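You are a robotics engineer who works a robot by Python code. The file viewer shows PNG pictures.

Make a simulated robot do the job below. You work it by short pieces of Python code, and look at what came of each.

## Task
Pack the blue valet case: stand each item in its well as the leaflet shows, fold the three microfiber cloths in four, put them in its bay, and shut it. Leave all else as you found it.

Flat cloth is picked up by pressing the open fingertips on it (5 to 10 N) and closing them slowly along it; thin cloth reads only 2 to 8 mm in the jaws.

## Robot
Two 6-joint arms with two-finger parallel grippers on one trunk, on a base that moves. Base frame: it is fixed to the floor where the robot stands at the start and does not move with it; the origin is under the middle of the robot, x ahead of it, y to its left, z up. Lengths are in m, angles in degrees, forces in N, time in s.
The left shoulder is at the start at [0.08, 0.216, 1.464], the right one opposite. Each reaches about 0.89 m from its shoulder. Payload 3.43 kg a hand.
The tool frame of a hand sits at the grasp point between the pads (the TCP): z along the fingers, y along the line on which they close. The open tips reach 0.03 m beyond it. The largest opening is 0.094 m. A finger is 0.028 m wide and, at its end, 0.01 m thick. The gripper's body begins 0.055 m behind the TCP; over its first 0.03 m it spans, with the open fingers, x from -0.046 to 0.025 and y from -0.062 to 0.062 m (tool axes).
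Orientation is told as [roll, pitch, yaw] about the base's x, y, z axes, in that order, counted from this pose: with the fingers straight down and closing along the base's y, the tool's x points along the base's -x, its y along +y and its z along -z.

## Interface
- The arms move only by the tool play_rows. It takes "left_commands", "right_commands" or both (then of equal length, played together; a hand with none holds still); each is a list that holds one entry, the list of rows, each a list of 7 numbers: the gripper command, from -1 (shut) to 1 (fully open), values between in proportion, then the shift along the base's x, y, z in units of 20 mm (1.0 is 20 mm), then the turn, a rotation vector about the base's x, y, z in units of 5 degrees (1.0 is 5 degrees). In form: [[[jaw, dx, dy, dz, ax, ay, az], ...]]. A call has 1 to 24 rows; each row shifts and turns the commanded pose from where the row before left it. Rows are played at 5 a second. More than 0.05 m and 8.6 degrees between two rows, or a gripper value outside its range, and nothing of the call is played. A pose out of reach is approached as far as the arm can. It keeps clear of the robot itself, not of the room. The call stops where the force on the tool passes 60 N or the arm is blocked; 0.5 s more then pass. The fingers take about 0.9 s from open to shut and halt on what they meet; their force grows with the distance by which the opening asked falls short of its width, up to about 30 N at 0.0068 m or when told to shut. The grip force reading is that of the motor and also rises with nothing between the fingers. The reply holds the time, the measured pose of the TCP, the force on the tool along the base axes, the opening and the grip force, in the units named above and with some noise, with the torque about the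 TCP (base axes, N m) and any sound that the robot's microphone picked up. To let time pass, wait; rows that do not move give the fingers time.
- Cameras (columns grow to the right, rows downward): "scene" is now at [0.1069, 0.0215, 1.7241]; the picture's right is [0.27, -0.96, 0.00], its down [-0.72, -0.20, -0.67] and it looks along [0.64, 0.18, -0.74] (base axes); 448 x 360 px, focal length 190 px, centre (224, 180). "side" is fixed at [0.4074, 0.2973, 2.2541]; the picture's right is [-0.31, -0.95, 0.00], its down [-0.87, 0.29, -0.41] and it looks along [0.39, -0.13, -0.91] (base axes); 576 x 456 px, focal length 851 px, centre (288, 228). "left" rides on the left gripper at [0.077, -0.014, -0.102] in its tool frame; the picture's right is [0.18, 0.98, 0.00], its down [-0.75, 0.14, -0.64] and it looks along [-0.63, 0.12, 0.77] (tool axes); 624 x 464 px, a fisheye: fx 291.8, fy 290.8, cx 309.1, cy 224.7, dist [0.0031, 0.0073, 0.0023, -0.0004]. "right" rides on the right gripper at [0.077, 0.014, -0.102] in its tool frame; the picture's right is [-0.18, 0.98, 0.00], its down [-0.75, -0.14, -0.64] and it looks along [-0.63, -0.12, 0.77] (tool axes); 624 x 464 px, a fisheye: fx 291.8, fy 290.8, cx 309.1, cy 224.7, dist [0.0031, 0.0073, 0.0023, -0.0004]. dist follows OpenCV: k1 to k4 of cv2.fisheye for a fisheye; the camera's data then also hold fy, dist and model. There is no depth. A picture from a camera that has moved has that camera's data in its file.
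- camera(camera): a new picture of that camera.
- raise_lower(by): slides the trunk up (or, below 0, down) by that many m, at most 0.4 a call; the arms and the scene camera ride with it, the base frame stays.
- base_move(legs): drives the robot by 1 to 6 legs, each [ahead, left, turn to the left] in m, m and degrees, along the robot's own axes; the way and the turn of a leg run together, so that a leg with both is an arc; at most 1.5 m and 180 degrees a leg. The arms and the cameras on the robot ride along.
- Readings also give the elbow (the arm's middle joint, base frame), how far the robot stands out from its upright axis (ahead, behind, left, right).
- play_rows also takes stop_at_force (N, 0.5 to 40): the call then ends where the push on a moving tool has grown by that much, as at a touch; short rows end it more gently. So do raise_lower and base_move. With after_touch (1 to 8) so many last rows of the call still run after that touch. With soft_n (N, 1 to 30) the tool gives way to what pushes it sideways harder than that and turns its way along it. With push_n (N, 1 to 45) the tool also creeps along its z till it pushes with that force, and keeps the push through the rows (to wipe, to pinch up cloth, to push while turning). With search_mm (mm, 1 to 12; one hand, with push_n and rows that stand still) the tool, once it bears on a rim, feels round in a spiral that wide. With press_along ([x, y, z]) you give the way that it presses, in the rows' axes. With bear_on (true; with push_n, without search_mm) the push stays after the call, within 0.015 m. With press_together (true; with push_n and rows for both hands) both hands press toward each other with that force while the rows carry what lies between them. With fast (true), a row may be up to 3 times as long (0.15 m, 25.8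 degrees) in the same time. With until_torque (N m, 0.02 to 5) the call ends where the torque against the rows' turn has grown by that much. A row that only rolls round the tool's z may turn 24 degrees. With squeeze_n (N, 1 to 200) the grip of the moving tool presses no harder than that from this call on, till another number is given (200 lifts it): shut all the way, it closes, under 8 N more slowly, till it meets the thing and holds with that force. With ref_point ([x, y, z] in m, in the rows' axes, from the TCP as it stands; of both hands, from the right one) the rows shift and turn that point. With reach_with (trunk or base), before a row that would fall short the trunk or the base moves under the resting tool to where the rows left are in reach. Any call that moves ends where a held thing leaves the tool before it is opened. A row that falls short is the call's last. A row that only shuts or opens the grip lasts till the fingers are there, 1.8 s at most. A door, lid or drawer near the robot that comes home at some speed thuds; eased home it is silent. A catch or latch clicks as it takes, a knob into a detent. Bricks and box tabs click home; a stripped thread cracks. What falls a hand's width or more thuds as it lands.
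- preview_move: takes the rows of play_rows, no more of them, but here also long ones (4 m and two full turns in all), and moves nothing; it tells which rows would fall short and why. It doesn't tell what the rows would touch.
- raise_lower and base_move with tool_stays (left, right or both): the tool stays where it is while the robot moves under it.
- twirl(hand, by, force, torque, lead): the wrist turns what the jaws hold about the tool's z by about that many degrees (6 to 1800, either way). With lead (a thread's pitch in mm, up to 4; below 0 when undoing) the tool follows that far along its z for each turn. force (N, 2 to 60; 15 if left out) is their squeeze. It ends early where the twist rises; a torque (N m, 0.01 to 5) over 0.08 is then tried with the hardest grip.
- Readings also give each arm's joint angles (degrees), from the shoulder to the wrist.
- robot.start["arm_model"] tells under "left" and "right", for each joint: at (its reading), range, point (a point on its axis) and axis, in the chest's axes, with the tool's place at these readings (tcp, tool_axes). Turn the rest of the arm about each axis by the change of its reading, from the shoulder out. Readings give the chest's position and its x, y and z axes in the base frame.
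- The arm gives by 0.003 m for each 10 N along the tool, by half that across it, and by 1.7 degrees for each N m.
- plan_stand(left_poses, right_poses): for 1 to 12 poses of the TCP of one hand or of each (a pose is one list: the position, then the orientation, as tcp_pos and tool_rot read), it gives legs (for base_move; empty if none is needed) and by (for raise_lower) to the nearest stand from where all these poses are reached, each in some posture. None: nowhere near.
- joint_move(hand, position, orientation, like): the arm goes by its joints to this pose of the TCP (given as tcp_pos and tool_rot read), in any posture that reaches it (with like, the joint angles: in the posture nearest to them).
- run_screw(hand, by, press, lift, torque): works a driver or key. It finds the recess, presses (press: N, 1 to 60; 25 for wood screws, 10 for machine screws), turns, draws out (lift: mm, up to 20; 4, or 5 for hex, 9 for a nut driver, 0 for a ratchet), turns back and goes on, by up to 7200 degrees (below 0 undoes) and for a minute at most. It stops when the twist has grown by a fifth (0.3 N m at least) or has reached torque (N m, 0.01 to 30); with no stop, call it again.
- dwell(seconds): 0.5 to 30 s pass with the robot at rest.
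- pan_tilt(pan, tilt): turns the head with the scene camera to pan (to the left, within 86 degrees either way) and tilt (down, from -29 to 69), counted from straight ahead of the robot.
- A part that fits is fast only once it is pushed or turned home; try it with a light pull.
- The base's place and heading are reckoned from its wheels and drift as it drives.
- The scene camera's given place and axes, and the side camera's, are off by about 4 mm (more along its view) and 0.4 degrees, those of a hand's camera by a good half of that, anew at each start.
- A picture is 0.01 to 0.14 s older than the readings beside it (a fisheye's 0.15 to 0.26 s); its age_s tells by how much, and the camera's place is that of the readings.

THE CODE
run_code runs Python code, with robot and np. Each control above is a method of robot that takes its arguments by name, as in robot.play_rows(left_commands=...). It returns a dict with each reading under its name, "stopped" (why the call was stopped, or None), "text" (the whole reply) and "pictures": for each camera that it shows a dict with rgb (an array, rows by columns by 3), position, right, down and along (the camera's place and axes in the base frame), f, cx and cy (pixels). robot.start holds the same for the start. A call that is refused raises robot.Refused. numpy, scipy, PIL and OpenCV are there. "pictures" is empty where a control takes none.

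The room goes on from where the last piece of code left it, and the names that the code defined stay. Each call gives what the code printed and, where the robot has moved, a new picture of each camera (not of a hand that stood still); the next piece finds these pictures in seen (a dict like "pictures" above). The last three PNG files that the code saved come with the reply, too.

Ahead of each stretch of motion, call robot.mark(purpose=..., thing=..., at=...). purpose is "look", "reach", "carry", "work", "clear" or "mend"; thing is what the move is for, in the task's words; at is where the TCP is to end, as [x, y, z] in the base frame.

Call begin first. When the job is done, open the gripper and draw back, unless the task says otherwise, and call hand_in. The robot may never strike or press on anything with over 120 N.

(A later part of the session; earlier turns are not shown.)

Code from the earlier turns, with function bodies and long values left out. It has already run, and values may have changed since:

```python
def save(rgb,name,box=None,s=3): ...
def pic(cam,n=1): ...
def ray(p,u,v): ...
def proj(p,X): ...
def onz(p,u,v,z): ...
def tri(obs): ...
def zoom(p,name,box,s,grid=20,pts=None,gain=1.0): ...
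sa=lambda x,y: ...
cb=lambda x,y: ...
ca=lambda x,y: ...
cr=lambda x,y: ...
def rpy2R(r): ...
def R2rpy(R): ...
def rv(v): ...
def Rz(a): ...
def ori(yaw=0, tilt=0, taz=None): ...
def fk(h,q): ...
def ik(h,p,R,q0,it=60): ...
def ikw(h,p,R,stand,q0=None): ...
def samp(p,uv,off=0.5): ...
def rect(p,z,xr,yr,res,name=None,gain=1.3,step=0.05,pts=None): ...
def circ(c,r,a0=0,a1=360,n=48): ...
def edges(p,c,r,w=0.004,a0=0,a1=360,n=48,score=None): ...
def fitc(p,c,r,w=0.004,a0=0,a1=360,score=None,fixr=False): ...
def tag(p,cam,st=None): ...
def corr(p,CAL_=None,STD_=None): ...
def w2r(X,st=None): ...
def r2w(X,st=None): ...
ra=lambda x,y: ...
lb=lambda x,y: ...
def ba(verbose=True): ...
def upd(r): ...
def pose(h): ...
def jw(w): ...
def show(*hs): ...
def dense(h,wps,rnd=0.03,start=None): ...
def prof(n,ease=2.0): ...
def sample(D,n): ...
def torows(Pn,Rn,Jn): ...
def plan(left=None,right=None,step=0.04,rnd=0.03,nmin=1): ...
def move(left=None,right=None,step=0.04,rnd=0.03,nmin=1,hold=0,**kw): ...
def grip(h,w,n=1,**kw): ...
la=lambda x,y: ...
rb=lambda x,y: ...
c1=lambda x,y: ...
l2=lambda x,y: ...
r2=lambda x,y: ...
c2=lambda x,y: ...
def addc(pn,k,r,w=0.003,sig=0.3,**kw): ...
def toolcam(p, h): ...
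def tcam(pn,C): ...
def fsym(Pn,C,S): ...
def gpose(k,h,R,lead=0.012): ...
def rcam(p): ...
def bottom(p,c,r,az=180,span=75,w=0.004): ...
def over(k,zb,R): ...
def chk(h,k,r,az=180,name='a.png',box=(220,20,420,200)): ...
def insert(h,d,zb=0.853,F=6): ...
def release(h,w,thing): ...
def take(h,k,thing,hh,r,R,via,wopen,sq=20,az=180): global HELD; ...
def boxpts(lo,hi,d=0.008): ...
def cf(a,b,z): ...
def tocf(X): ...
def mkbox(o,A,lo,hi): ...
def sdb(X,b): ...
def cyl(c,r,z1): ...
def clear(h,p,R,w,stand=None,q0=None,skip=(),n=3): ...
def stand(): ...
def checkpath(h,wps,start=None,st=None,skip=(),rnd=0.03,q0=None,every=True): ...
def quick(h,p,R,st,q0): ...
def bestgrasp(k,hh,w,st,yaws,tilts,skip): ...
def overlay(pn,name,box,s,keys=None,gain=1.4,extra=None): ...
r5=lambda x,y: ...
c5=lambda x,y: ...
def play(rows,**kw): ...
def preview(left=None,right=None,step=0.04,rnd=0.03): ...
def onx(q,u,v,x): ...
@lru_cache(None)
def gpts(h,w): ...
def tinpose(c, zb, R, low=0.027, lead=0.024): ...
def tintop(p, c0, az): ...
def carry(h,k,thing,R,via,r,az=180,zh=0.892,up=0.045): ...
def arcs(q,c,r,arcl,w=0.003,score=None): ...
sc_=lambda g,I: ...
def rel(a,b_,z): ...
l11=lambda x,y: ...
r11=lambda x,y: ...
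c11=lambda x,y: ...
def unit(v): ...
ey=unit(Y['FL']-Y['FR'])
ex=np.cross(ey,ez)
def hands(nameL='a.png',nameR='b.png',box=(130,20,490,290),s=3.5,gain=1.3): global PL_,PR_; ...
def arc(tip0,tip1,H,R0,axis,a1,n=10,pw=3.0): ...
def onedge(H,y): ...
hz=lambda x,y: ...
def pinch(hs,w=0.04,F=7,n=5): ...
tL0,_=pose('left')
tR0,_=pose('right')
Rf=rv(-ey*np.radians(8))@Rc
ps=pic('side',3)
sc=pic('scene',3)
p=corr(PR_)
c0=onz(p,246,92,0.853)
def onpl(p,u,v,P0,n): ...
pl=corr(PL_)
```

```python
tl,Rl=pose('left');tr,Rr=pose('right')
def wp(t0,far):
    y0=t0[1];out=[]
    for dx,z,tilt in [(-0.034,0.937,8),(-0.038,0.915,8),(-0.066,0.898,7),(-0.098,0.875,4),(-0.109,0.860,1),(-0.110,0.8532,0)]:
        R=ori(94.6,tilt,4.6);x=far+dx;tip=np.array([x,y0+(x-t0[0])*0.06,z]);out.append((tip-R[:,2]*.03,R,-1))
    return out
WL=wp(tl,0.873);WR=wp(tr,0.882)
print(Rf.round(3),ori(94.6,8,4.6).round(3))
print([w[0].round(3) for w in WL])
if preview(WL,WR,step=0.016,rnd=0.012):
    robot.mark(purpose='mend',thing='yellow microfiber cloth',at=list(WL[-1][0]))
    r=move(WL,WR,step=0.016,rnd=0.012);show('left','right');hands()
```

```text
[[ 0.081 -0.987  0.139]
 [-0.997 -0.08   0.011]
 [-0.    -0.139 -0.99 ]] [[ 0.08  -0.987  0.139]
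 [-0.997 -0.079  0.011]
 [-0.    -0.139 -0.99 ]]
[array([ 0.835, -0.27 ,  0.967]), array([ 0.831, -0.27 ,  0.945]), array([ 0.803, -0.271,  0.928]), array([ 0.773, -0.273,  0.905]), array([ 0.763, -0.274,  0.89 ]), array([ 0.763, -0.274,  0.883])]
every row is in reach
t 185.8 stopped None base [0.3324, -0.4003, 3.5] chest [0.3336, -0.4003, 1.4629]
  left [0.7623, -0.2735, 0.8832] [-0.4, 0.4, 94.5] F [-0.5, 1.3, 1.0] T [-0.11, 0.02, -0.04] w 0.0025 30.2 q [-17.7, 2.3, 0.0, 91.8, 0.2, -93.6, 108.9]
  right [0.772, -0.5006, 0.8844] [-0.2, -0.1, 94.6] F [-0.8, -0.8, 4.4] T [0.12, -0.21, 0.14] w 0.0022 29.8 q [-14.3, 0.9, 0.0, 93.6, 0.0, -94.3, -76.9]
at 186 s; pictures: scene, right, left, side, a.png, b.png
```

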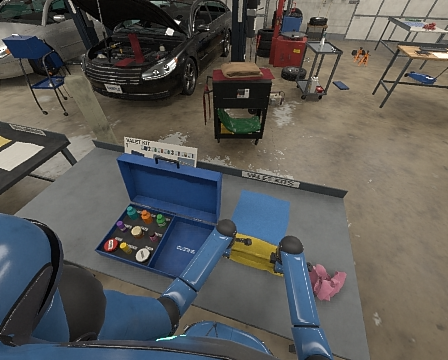

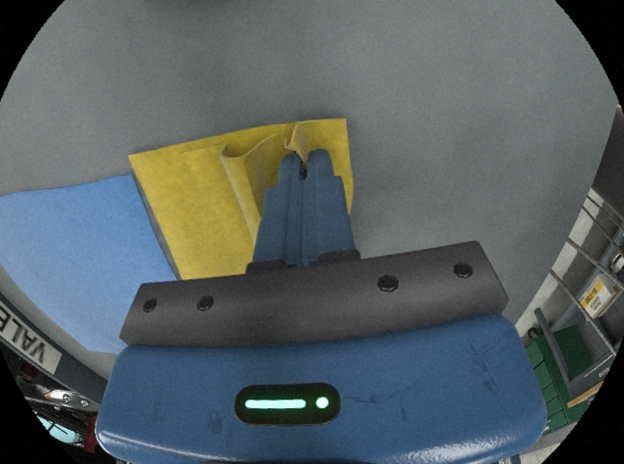

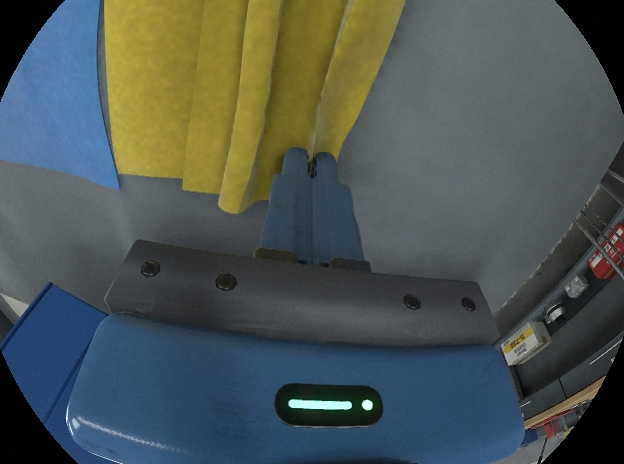

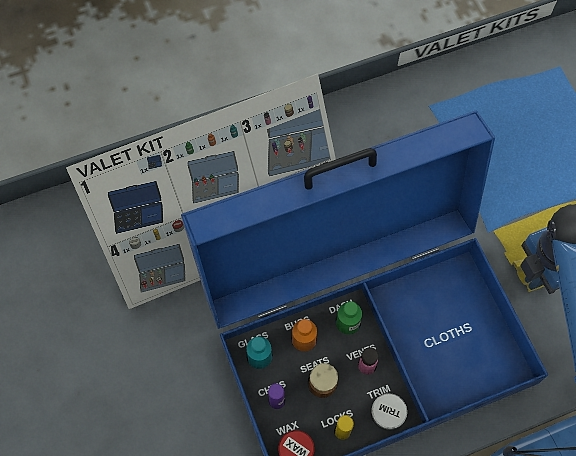

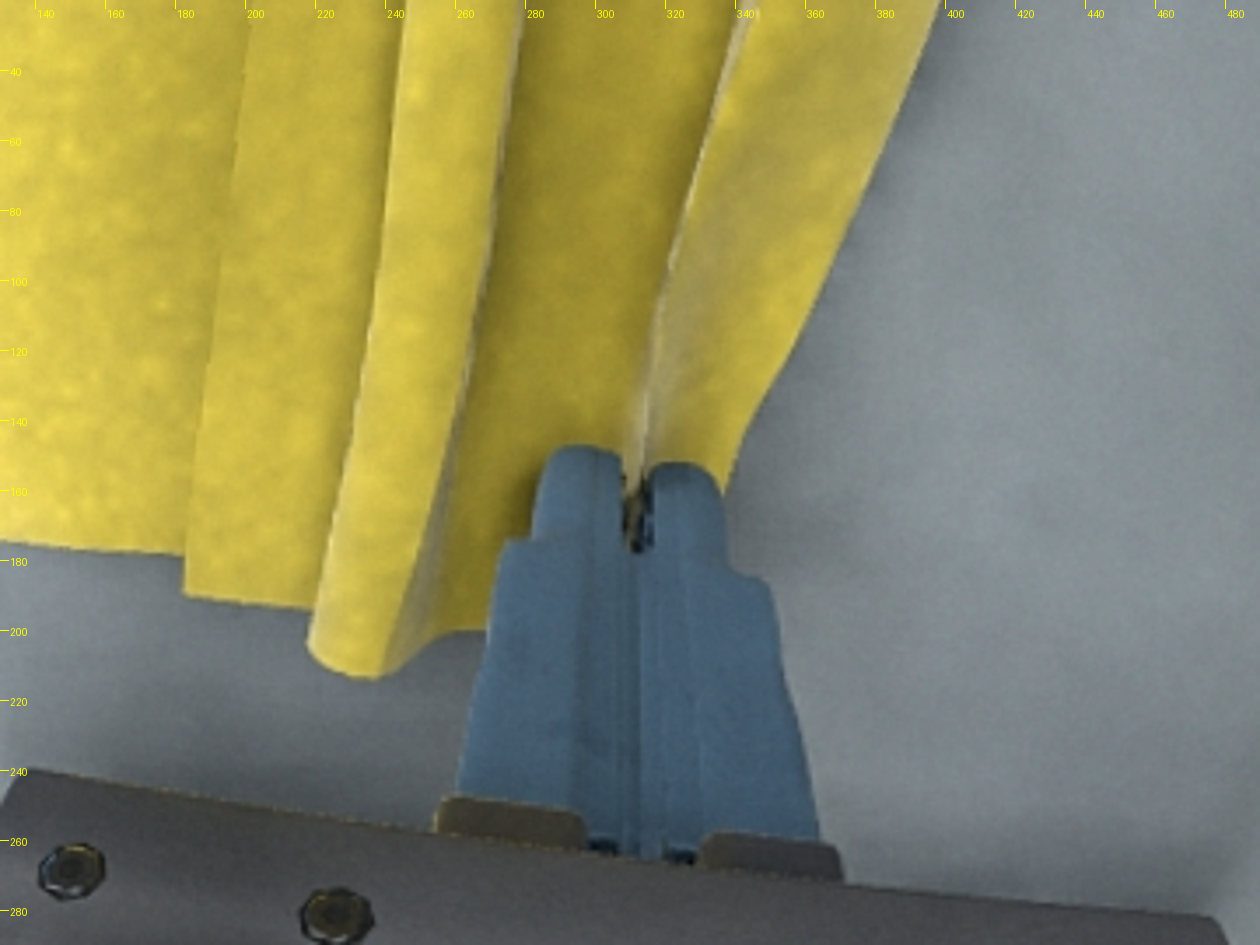

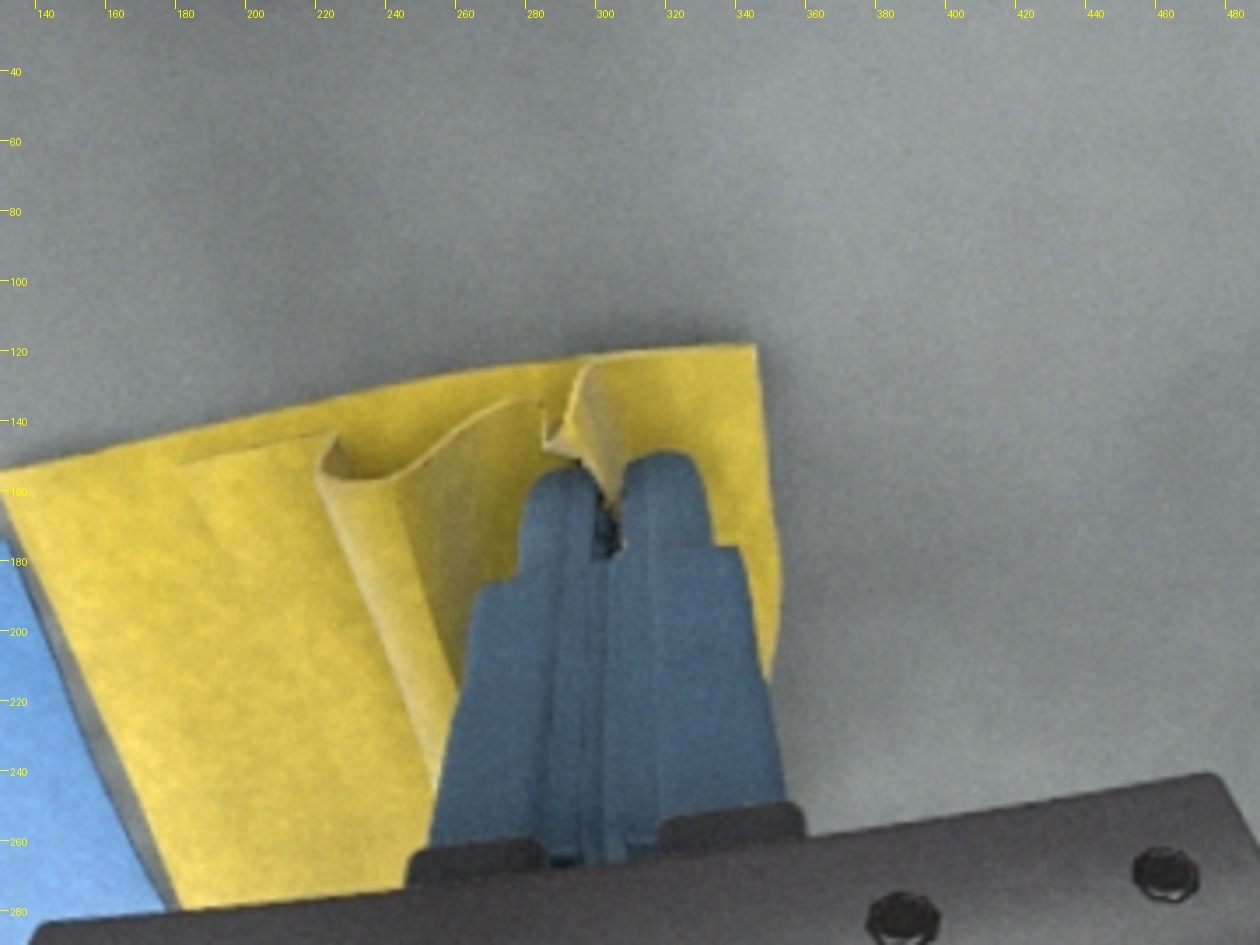

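```python
p=corr(PR_);pl=corr(PL_)
print('R far',onz(p,127,155,0.853),'top',onz(p,181,153,0.854),'crease',onz(p,346,118,0.854))
print('L far',onz(pl,118,175,0.853),'top',onz(pl,183,190,0.854))
tl,Rl=pose('left');tr,Rr=pose('right')
def wp(t0,far,L):
    y0=t0[1];out=[]
    for dx,z,tilt in L:
        R=ori(94.6,tilt,4.6);x=far+dx;tip=np.array([x,y0+(x-t0[0])*0.06,z]);out.append((tip-R[:,2]*.03,R,-1))
    return out
L=[(-0.106,0.885,2),(-0.085,0.928,6),(-0.055,0.958,9),(-0.024,0.966,10)]
WL=wp(tl,0.873,L);WR=wp(tr,0.882,L)
checkpath('left',WL)
if preview(WL,WR,step=0.025,rnd=0.015):
    robot.mark(purpose='mend',thing='yellow microfiber cloth',at=list(WL[-1][0]))
    r=move(WL,WR,step=0.025,rnd=0.015);show('left','right');hands()
```

```text
R far [ 0.8737 -0.5295  0.853 ] top [ 0.8377 -0.5243  0.854 ] crease [ 0.75   -0.5318  0.854 ]
L far [ 0.8733 -0.2476  0.853 ] top [ 0.8279 -0.2472  0.854 ]
n 7 max ik err 0.0002 end q [ -16.   12.    0.  100.   -3. -102.  106.] max|q6| 102.0 max dq 4.0
   ((-0.001, 'fing', 'table'), 0, array([ 0.762, -0.274,  0.883]), array([-18.,   3.,   0.,  92.,   0., -94., 109.]), np.float64(0.0))
   ((0.05, 'body', 'lid'), 7, array([ 0.844, -0.269,  0.996]), array([ -16.,   12.,    0.,  100.,   -3., -102.,  106.]), np.float64(0.0001))
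   ((0.07, 'fing', 'wallR'), 4, array([ 0.795, -0.272,  0.968]), array([ -18.,    5.,    0.,  104.,   -2., -102.,  108.]), np.float64(0.0))
every row is in reach
t 187.9 stopped None base [0.3324, -0.4003, 3.5] chest [0.334, -0.4006, 1.4628]
  left [0.8443, -0.269, 0.9951] [-9.9, -0.3, 94.8] F [1.9, 0.0, -1.3] T [0.05, 0.39, 0.1] w 0.0025 30.0 q [-16.1, 11.6, 0.0, 99.9, -3.3, -102.1, 106.6]
  right [0.8528, -0.4961, 0.9949] [-10.0, 0.3, 94.6] F [-1.8, -1.6, -1.3] T [0.21, -0.31, 0.06] w 0.0022 29.5 q [-12.8, 9.9, 0.0, 102.2, -2.4, -102.3, -79.2]
at 188 s; pictures: scene, right, left, side, a.png, b.png
```

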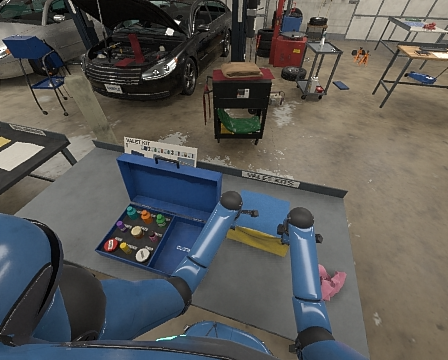

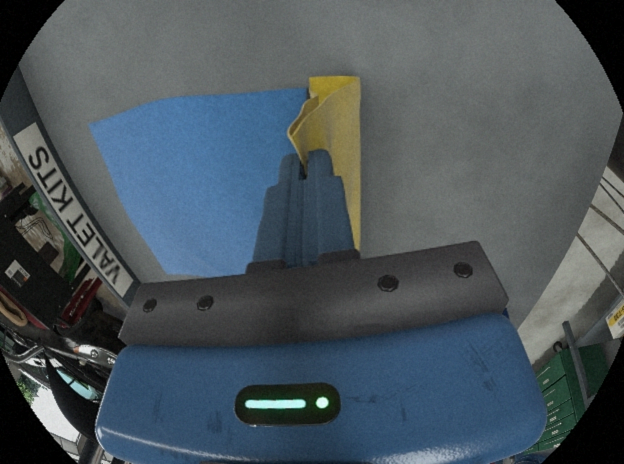

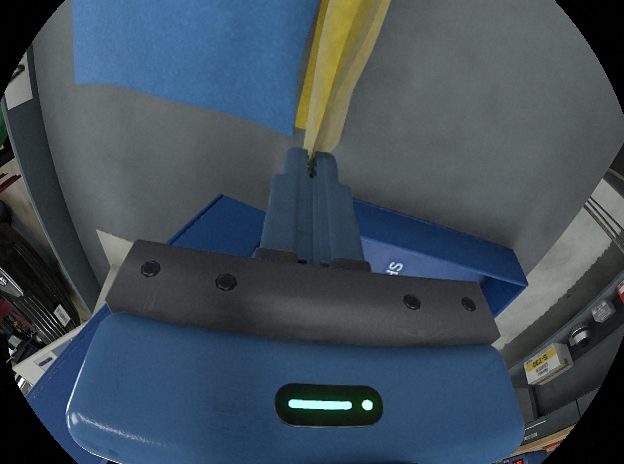

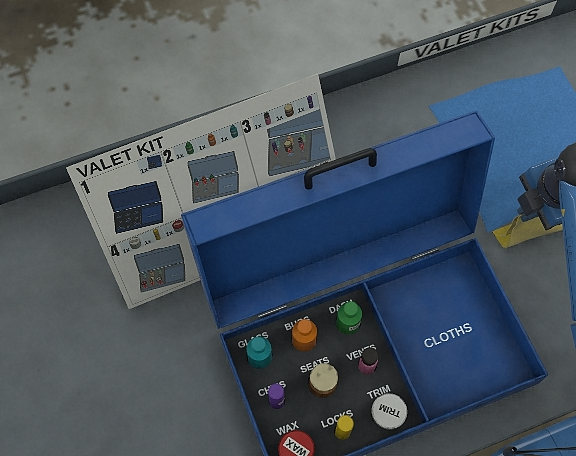

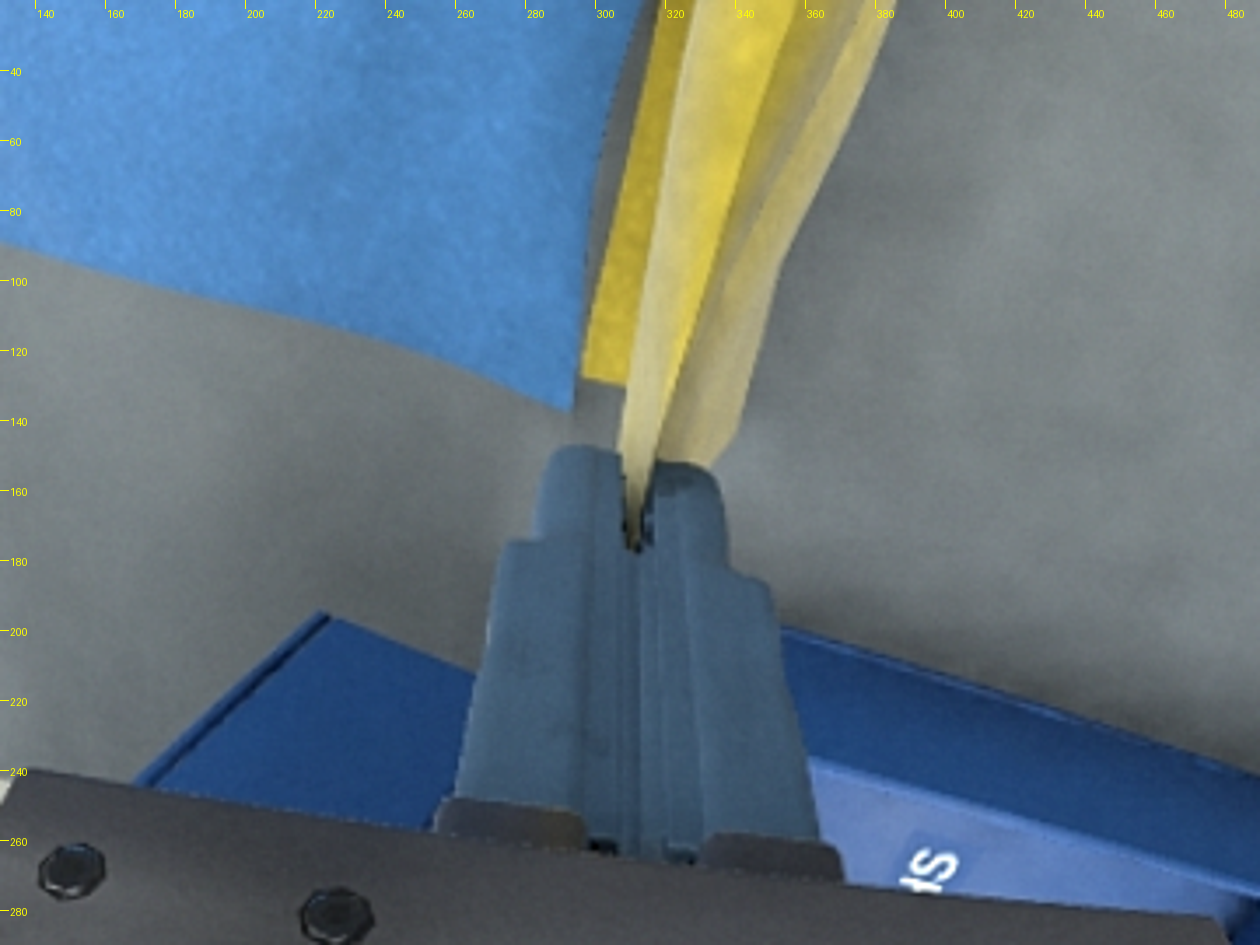

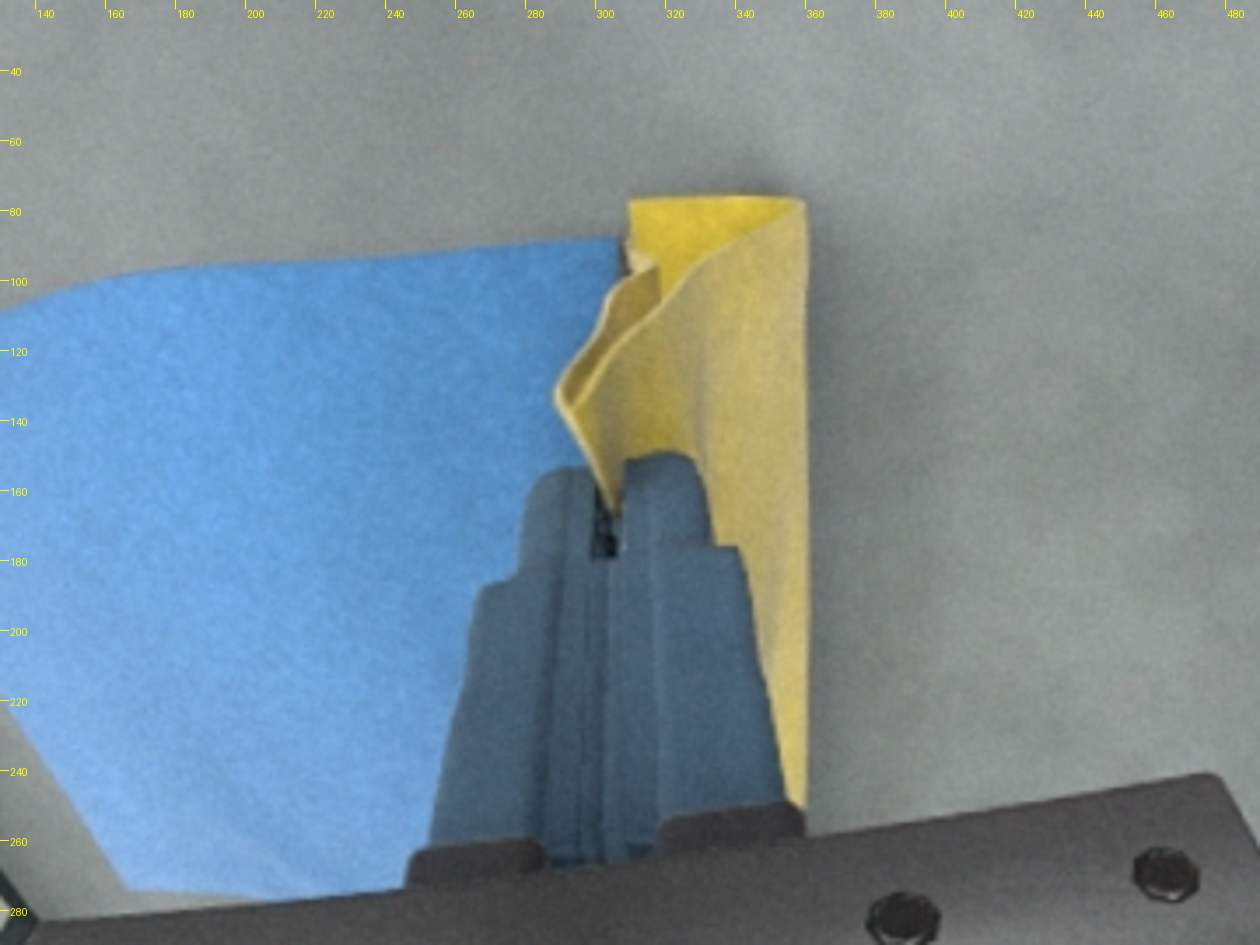

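```python
p=corr(PR_);pl=corr(PL_)
fR=onz(p,309,77,0.853);fL=onz(pl,296,128,0.853);print(fR,fL,[onz(p,310,92,z).round(4) for z in (0.853,0.865,0.88)])
tl,Rl=pose('left');tr,Rr=pose('right')
L=[(-0.024,0.950,10),(-0.040,0.938,9),(-0.064,0.918,7),(-0.084,0.895,4),(-0.098,0.870,1),(-0.103,0.858,0),(-0.103,0.853,0)]
WL=wp(tl,fL[0],L);WR=wp(tr,fR[0],L)
if preview(WL,WR,step=0.016,rnd=0.01):
    robot.mark(purpose='mend',thing='yellow microfiber cloth',at=list(WL[-1][0]))
    r=move(WL,WR,step=0.016,rnd=0.01);show('left','right');hands()
```

```text
[ 0.8735 -0.5259  0.853 ] [ 0.8726 -0.2462  0.853 ] [array([ 0.874 , -0.5125,  0.853 ]), array([ 0.8717, -0.5157,  0.865 ]), array([ 0.8687, -0.5196,  0.88  ])]
every row is in reach
t 190.9 stopped None base [0.3323, -0.4003, 3.5] chest [0.3338, -0.4007, 1.4629]
  left [0.7698, -0.2738, 0.8836] [0.0, 0.2, 94.6] F [2.1, -0.2, 0.7] T [0.31, 0.57, 0.17] w 0.0025 29.9 q [-17.4, 3.8, 0.0, 90.2, 0.2, -93.9, 108.7]
  right [0.7705, -0.5008, 0.883] [0.1, 0.1, 94.5] F [0.2, -0.6, 2.9] T [0.03, -0.04, 0.04] w 0.0022 29.9 q [-14.5, 0.9, 0.0, 93.4, -0.1, -94.4, -76.7]
at 191 s; pictures: scene, right, left, side, a.png, b.png
```

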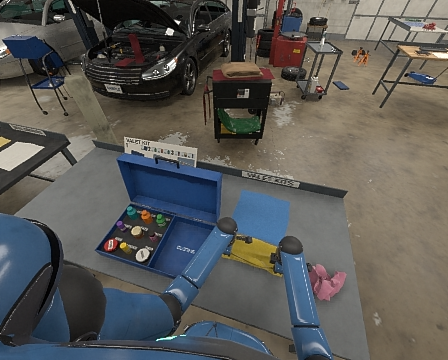

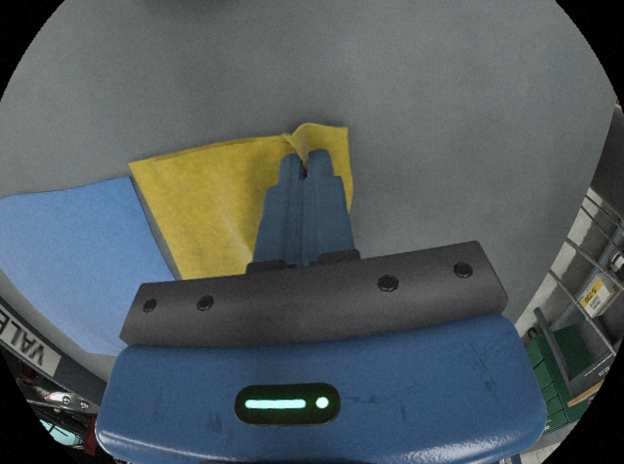

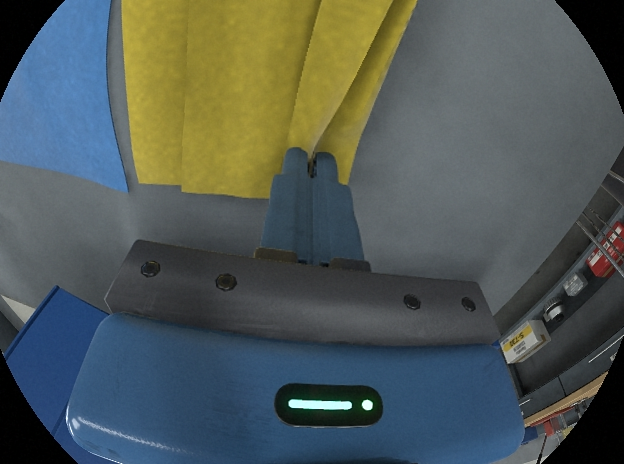

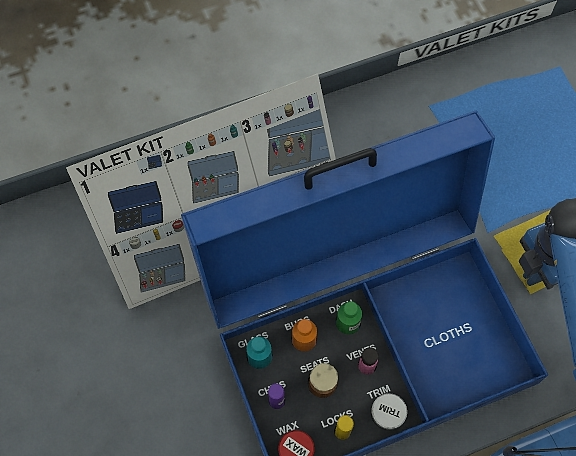

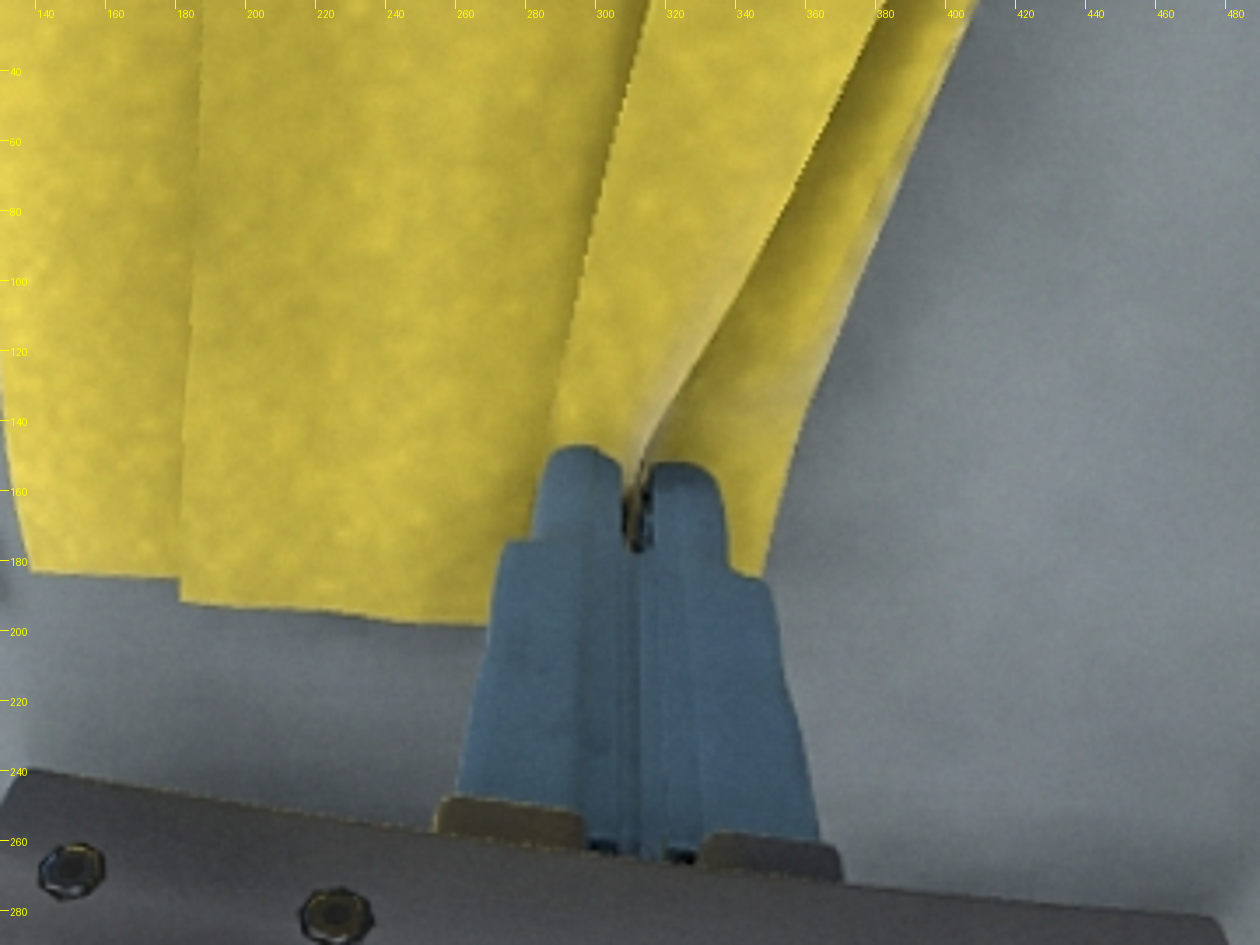

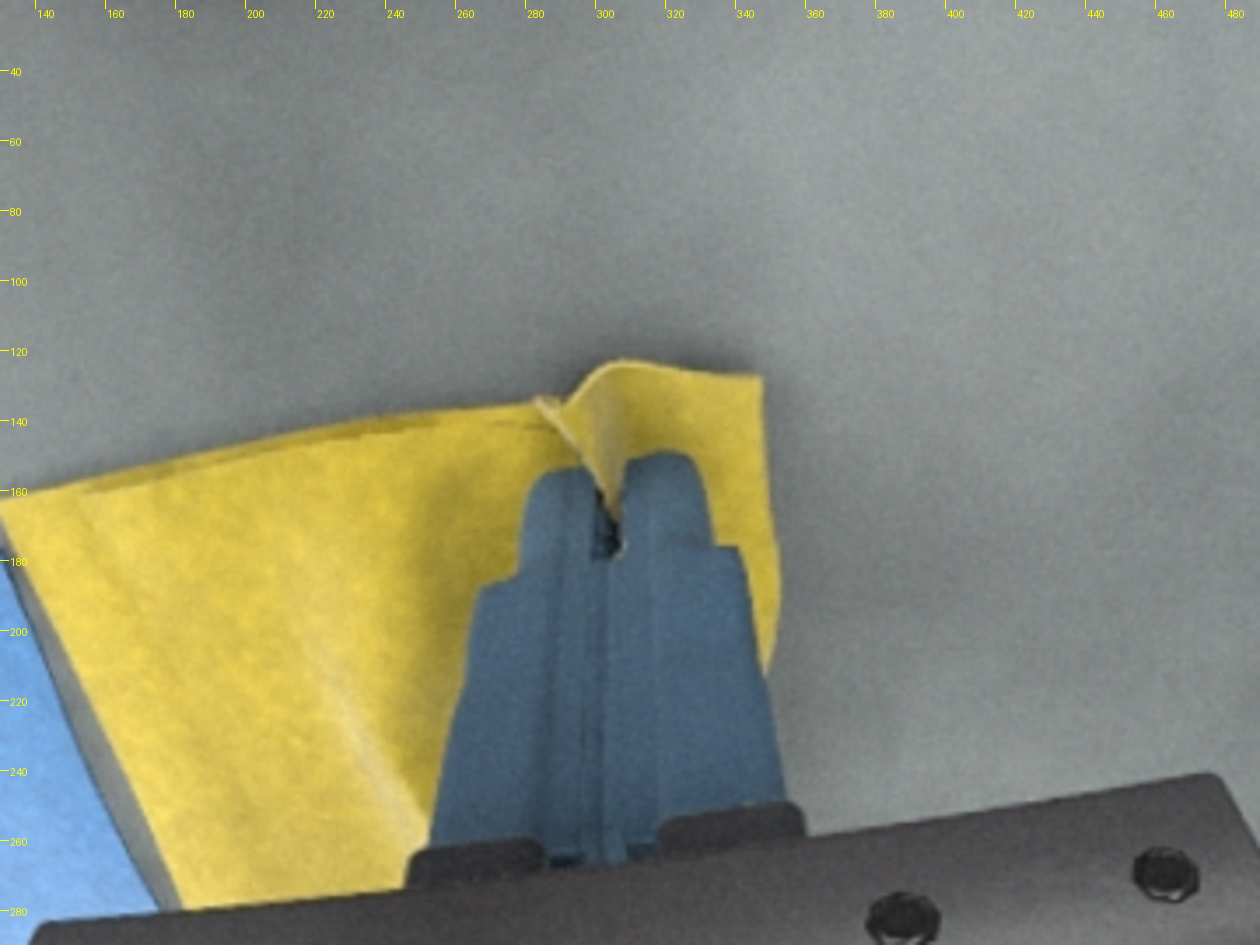

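```python
p=corr(PR_);pl=corr(PL_)
print('R far',onz(p,129,163,0.853),'top',onz(p,151,161,0.854),'crease',onz(p,348,127,0.854))
print('L far',onz(pl,138,183,0.853),'top',onz(pl,181,191,0.854),'crease',onz(pl,349,183,0.854),onz(pl,408,20,0.854),'top mid',onz(pl,188,20,0.854))
rect(pl,0.854,(0.70,0.92),(-0.42,-0.20),0.00025,'a.png',step=0.02)
rect(p,0.854,(0.70,0.92),(-0.60,-0.38),0.00025,'b.png',step=0.02)
zoom(PL_,'c.png',(80,0,440,220),3.5,gain=1.1)
```

```text
R far [ 0.8714 -0.5254  0.853 ] top [ 0.8552 -0.5241  0.854 ] crease [ 0.7477 -0.5276  0.854 ]
L far [ 0.8658 -0.2452  0.853 ] top [ 0.8364 -0.2465  0.854 ] crease [ 0.7448 -0.2755  0.854 ] [ 0.747  -0.3642  0.854 ] top mid [ 0.84   -0.3406  0.854 ]
at 191 s; pictures: a.png, b.png, c.png
```

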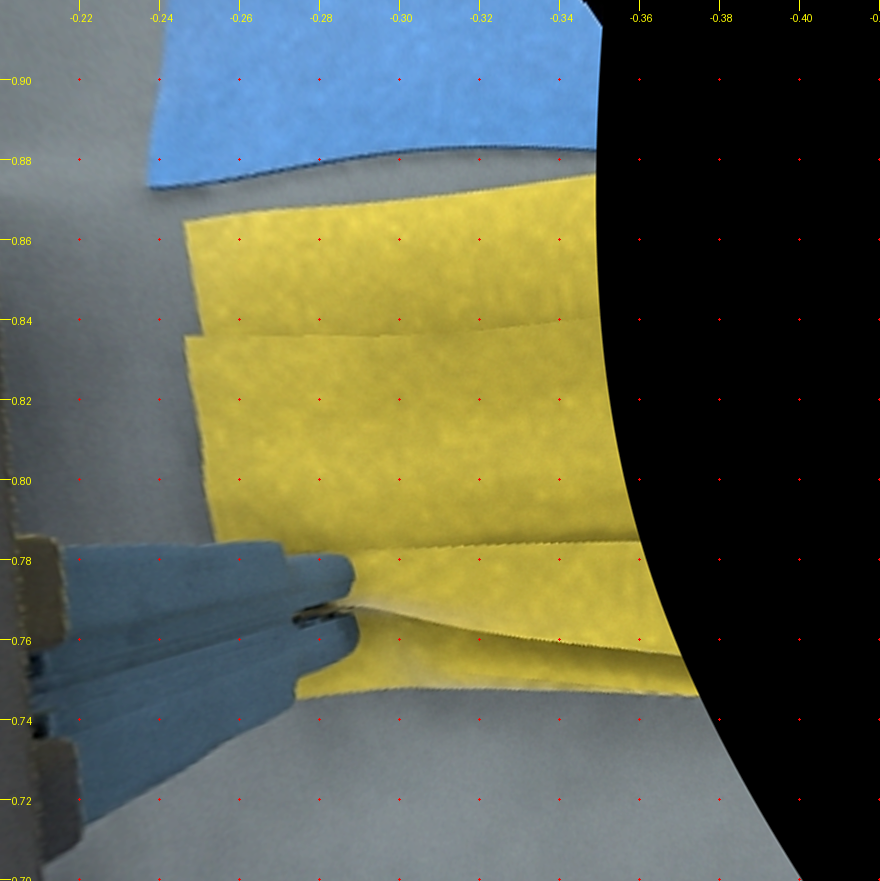

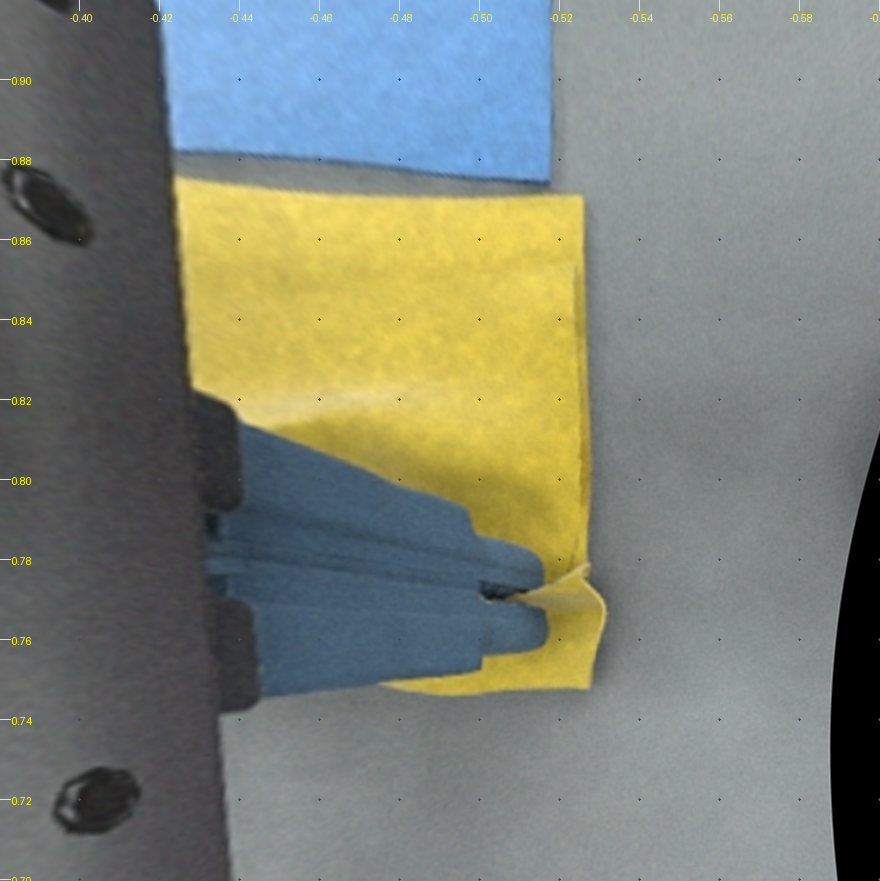

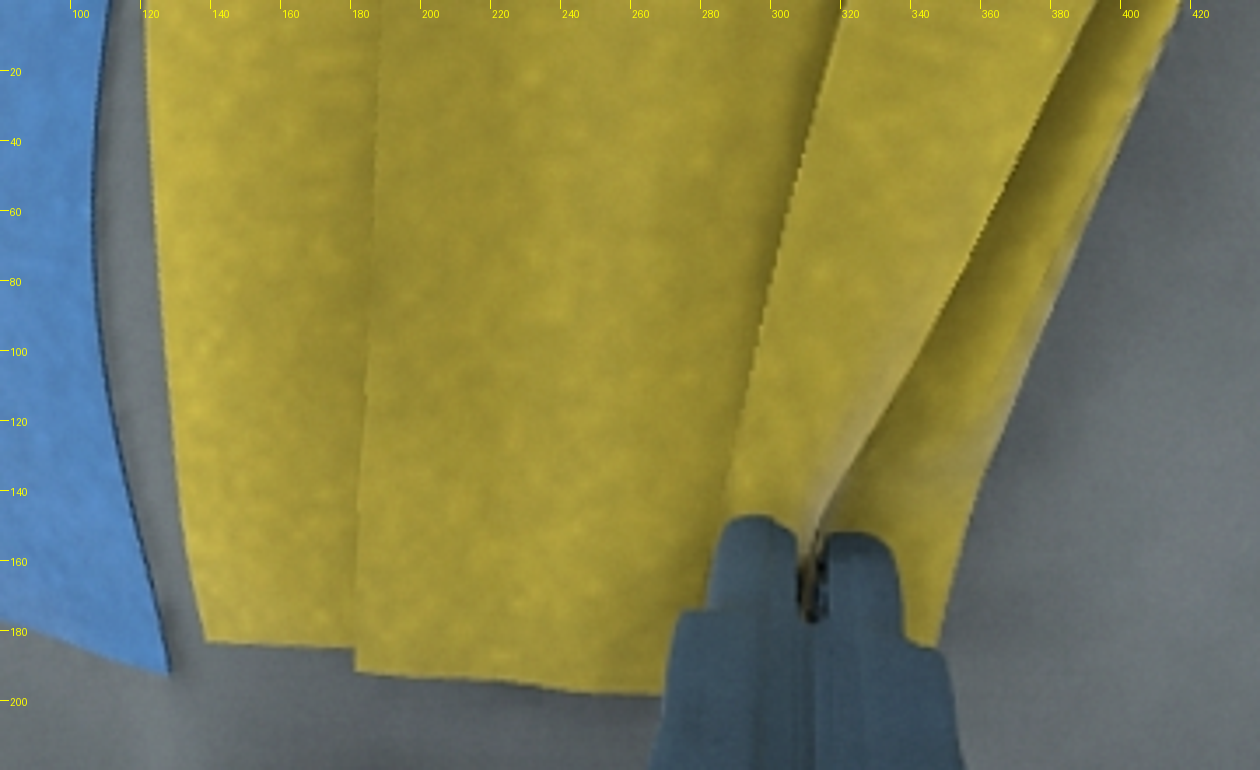

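```python
tl,Rl=pose('left');tr,Rr=pose('right')
LL=[(-0.098,0.885,2),(-0.078,0.922,6),(-0.045,0.950,9),(-0.01,0.957,10),(0.004,0.955,10)]
LR=[(-0.101,0.885,2),(-0.082,0.922,6),(-0.05,0.950,9),(-0.018,0.957,10),(-0.005,0.955,10)]
WL=wp(tl,0.866,LL);WR=wp(tr,0.8715,LR)
checkpath('left',WL)
if preview(WL,WR,step=0.025,rnd=0.012):
    robot.mark(purpose='mend',thing='yellow microfiber cloth',at=list(WL[-1][0]))
    r=move(WL,WR,step=0.025,rnd=0.012);show('left','right');hands(box=(200,0,420,220),s=5)
```

```text
n 8 max ik err 0.0002 end q [-15.  14.   0.  94.  -3. -99. 106.] max|q6| 101.0 max dq 5.0
   ((-0.0, 'fing', 'table'), 0, array([ 0.77 , -0.274,  0.884]), array([-18.,   4.,   0.,  90.,   0., -94., 109.]), np.float64(0.0))
   ((0.037, 'body', 'lid'), 8, array([ 0.865, -0.268,  0.985]), array([-15.,  14.,   0.,  94.,  -3., -99., 106.]), np.float64(0.0001))
   ((0.068, 'fing', 'wallR'), 4, array([ 0.794, -0.272,  0.96 ]), array([ -18.,    5.,    0.,  102.,   -2., -101.,  108.]), np.float64(0.0))
every row is in reach
t 193.2 stopped None base [0.3323, -0.4003, 3.5] chest [0.3339, -0.4007, 1.4628]
  left [0.8642, -0.2681, 0.9843] [-9.9, -0.2, 94.4] F [0.9, -0.2, 0.0] T [0.03, 0.31, 0.01] w 0.0025 30.0 q [-15.3, 14.2, 0.0, 94.3, -3.0, -99.0, 105.7]
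  right [0.8613, -0.4952, 0.9839] [-9.8, -0.3, 94.6] F [-2.1, -1.5, -1.3] T [0.11, -0.37, 0.11] w 0.0022 29.5 q [-12.3, 10.8, 0.0, 98.9, -1.6, -100.0, -79.3]
at 193 s; pictures: scene, right, left, side, a.png, b.png
```

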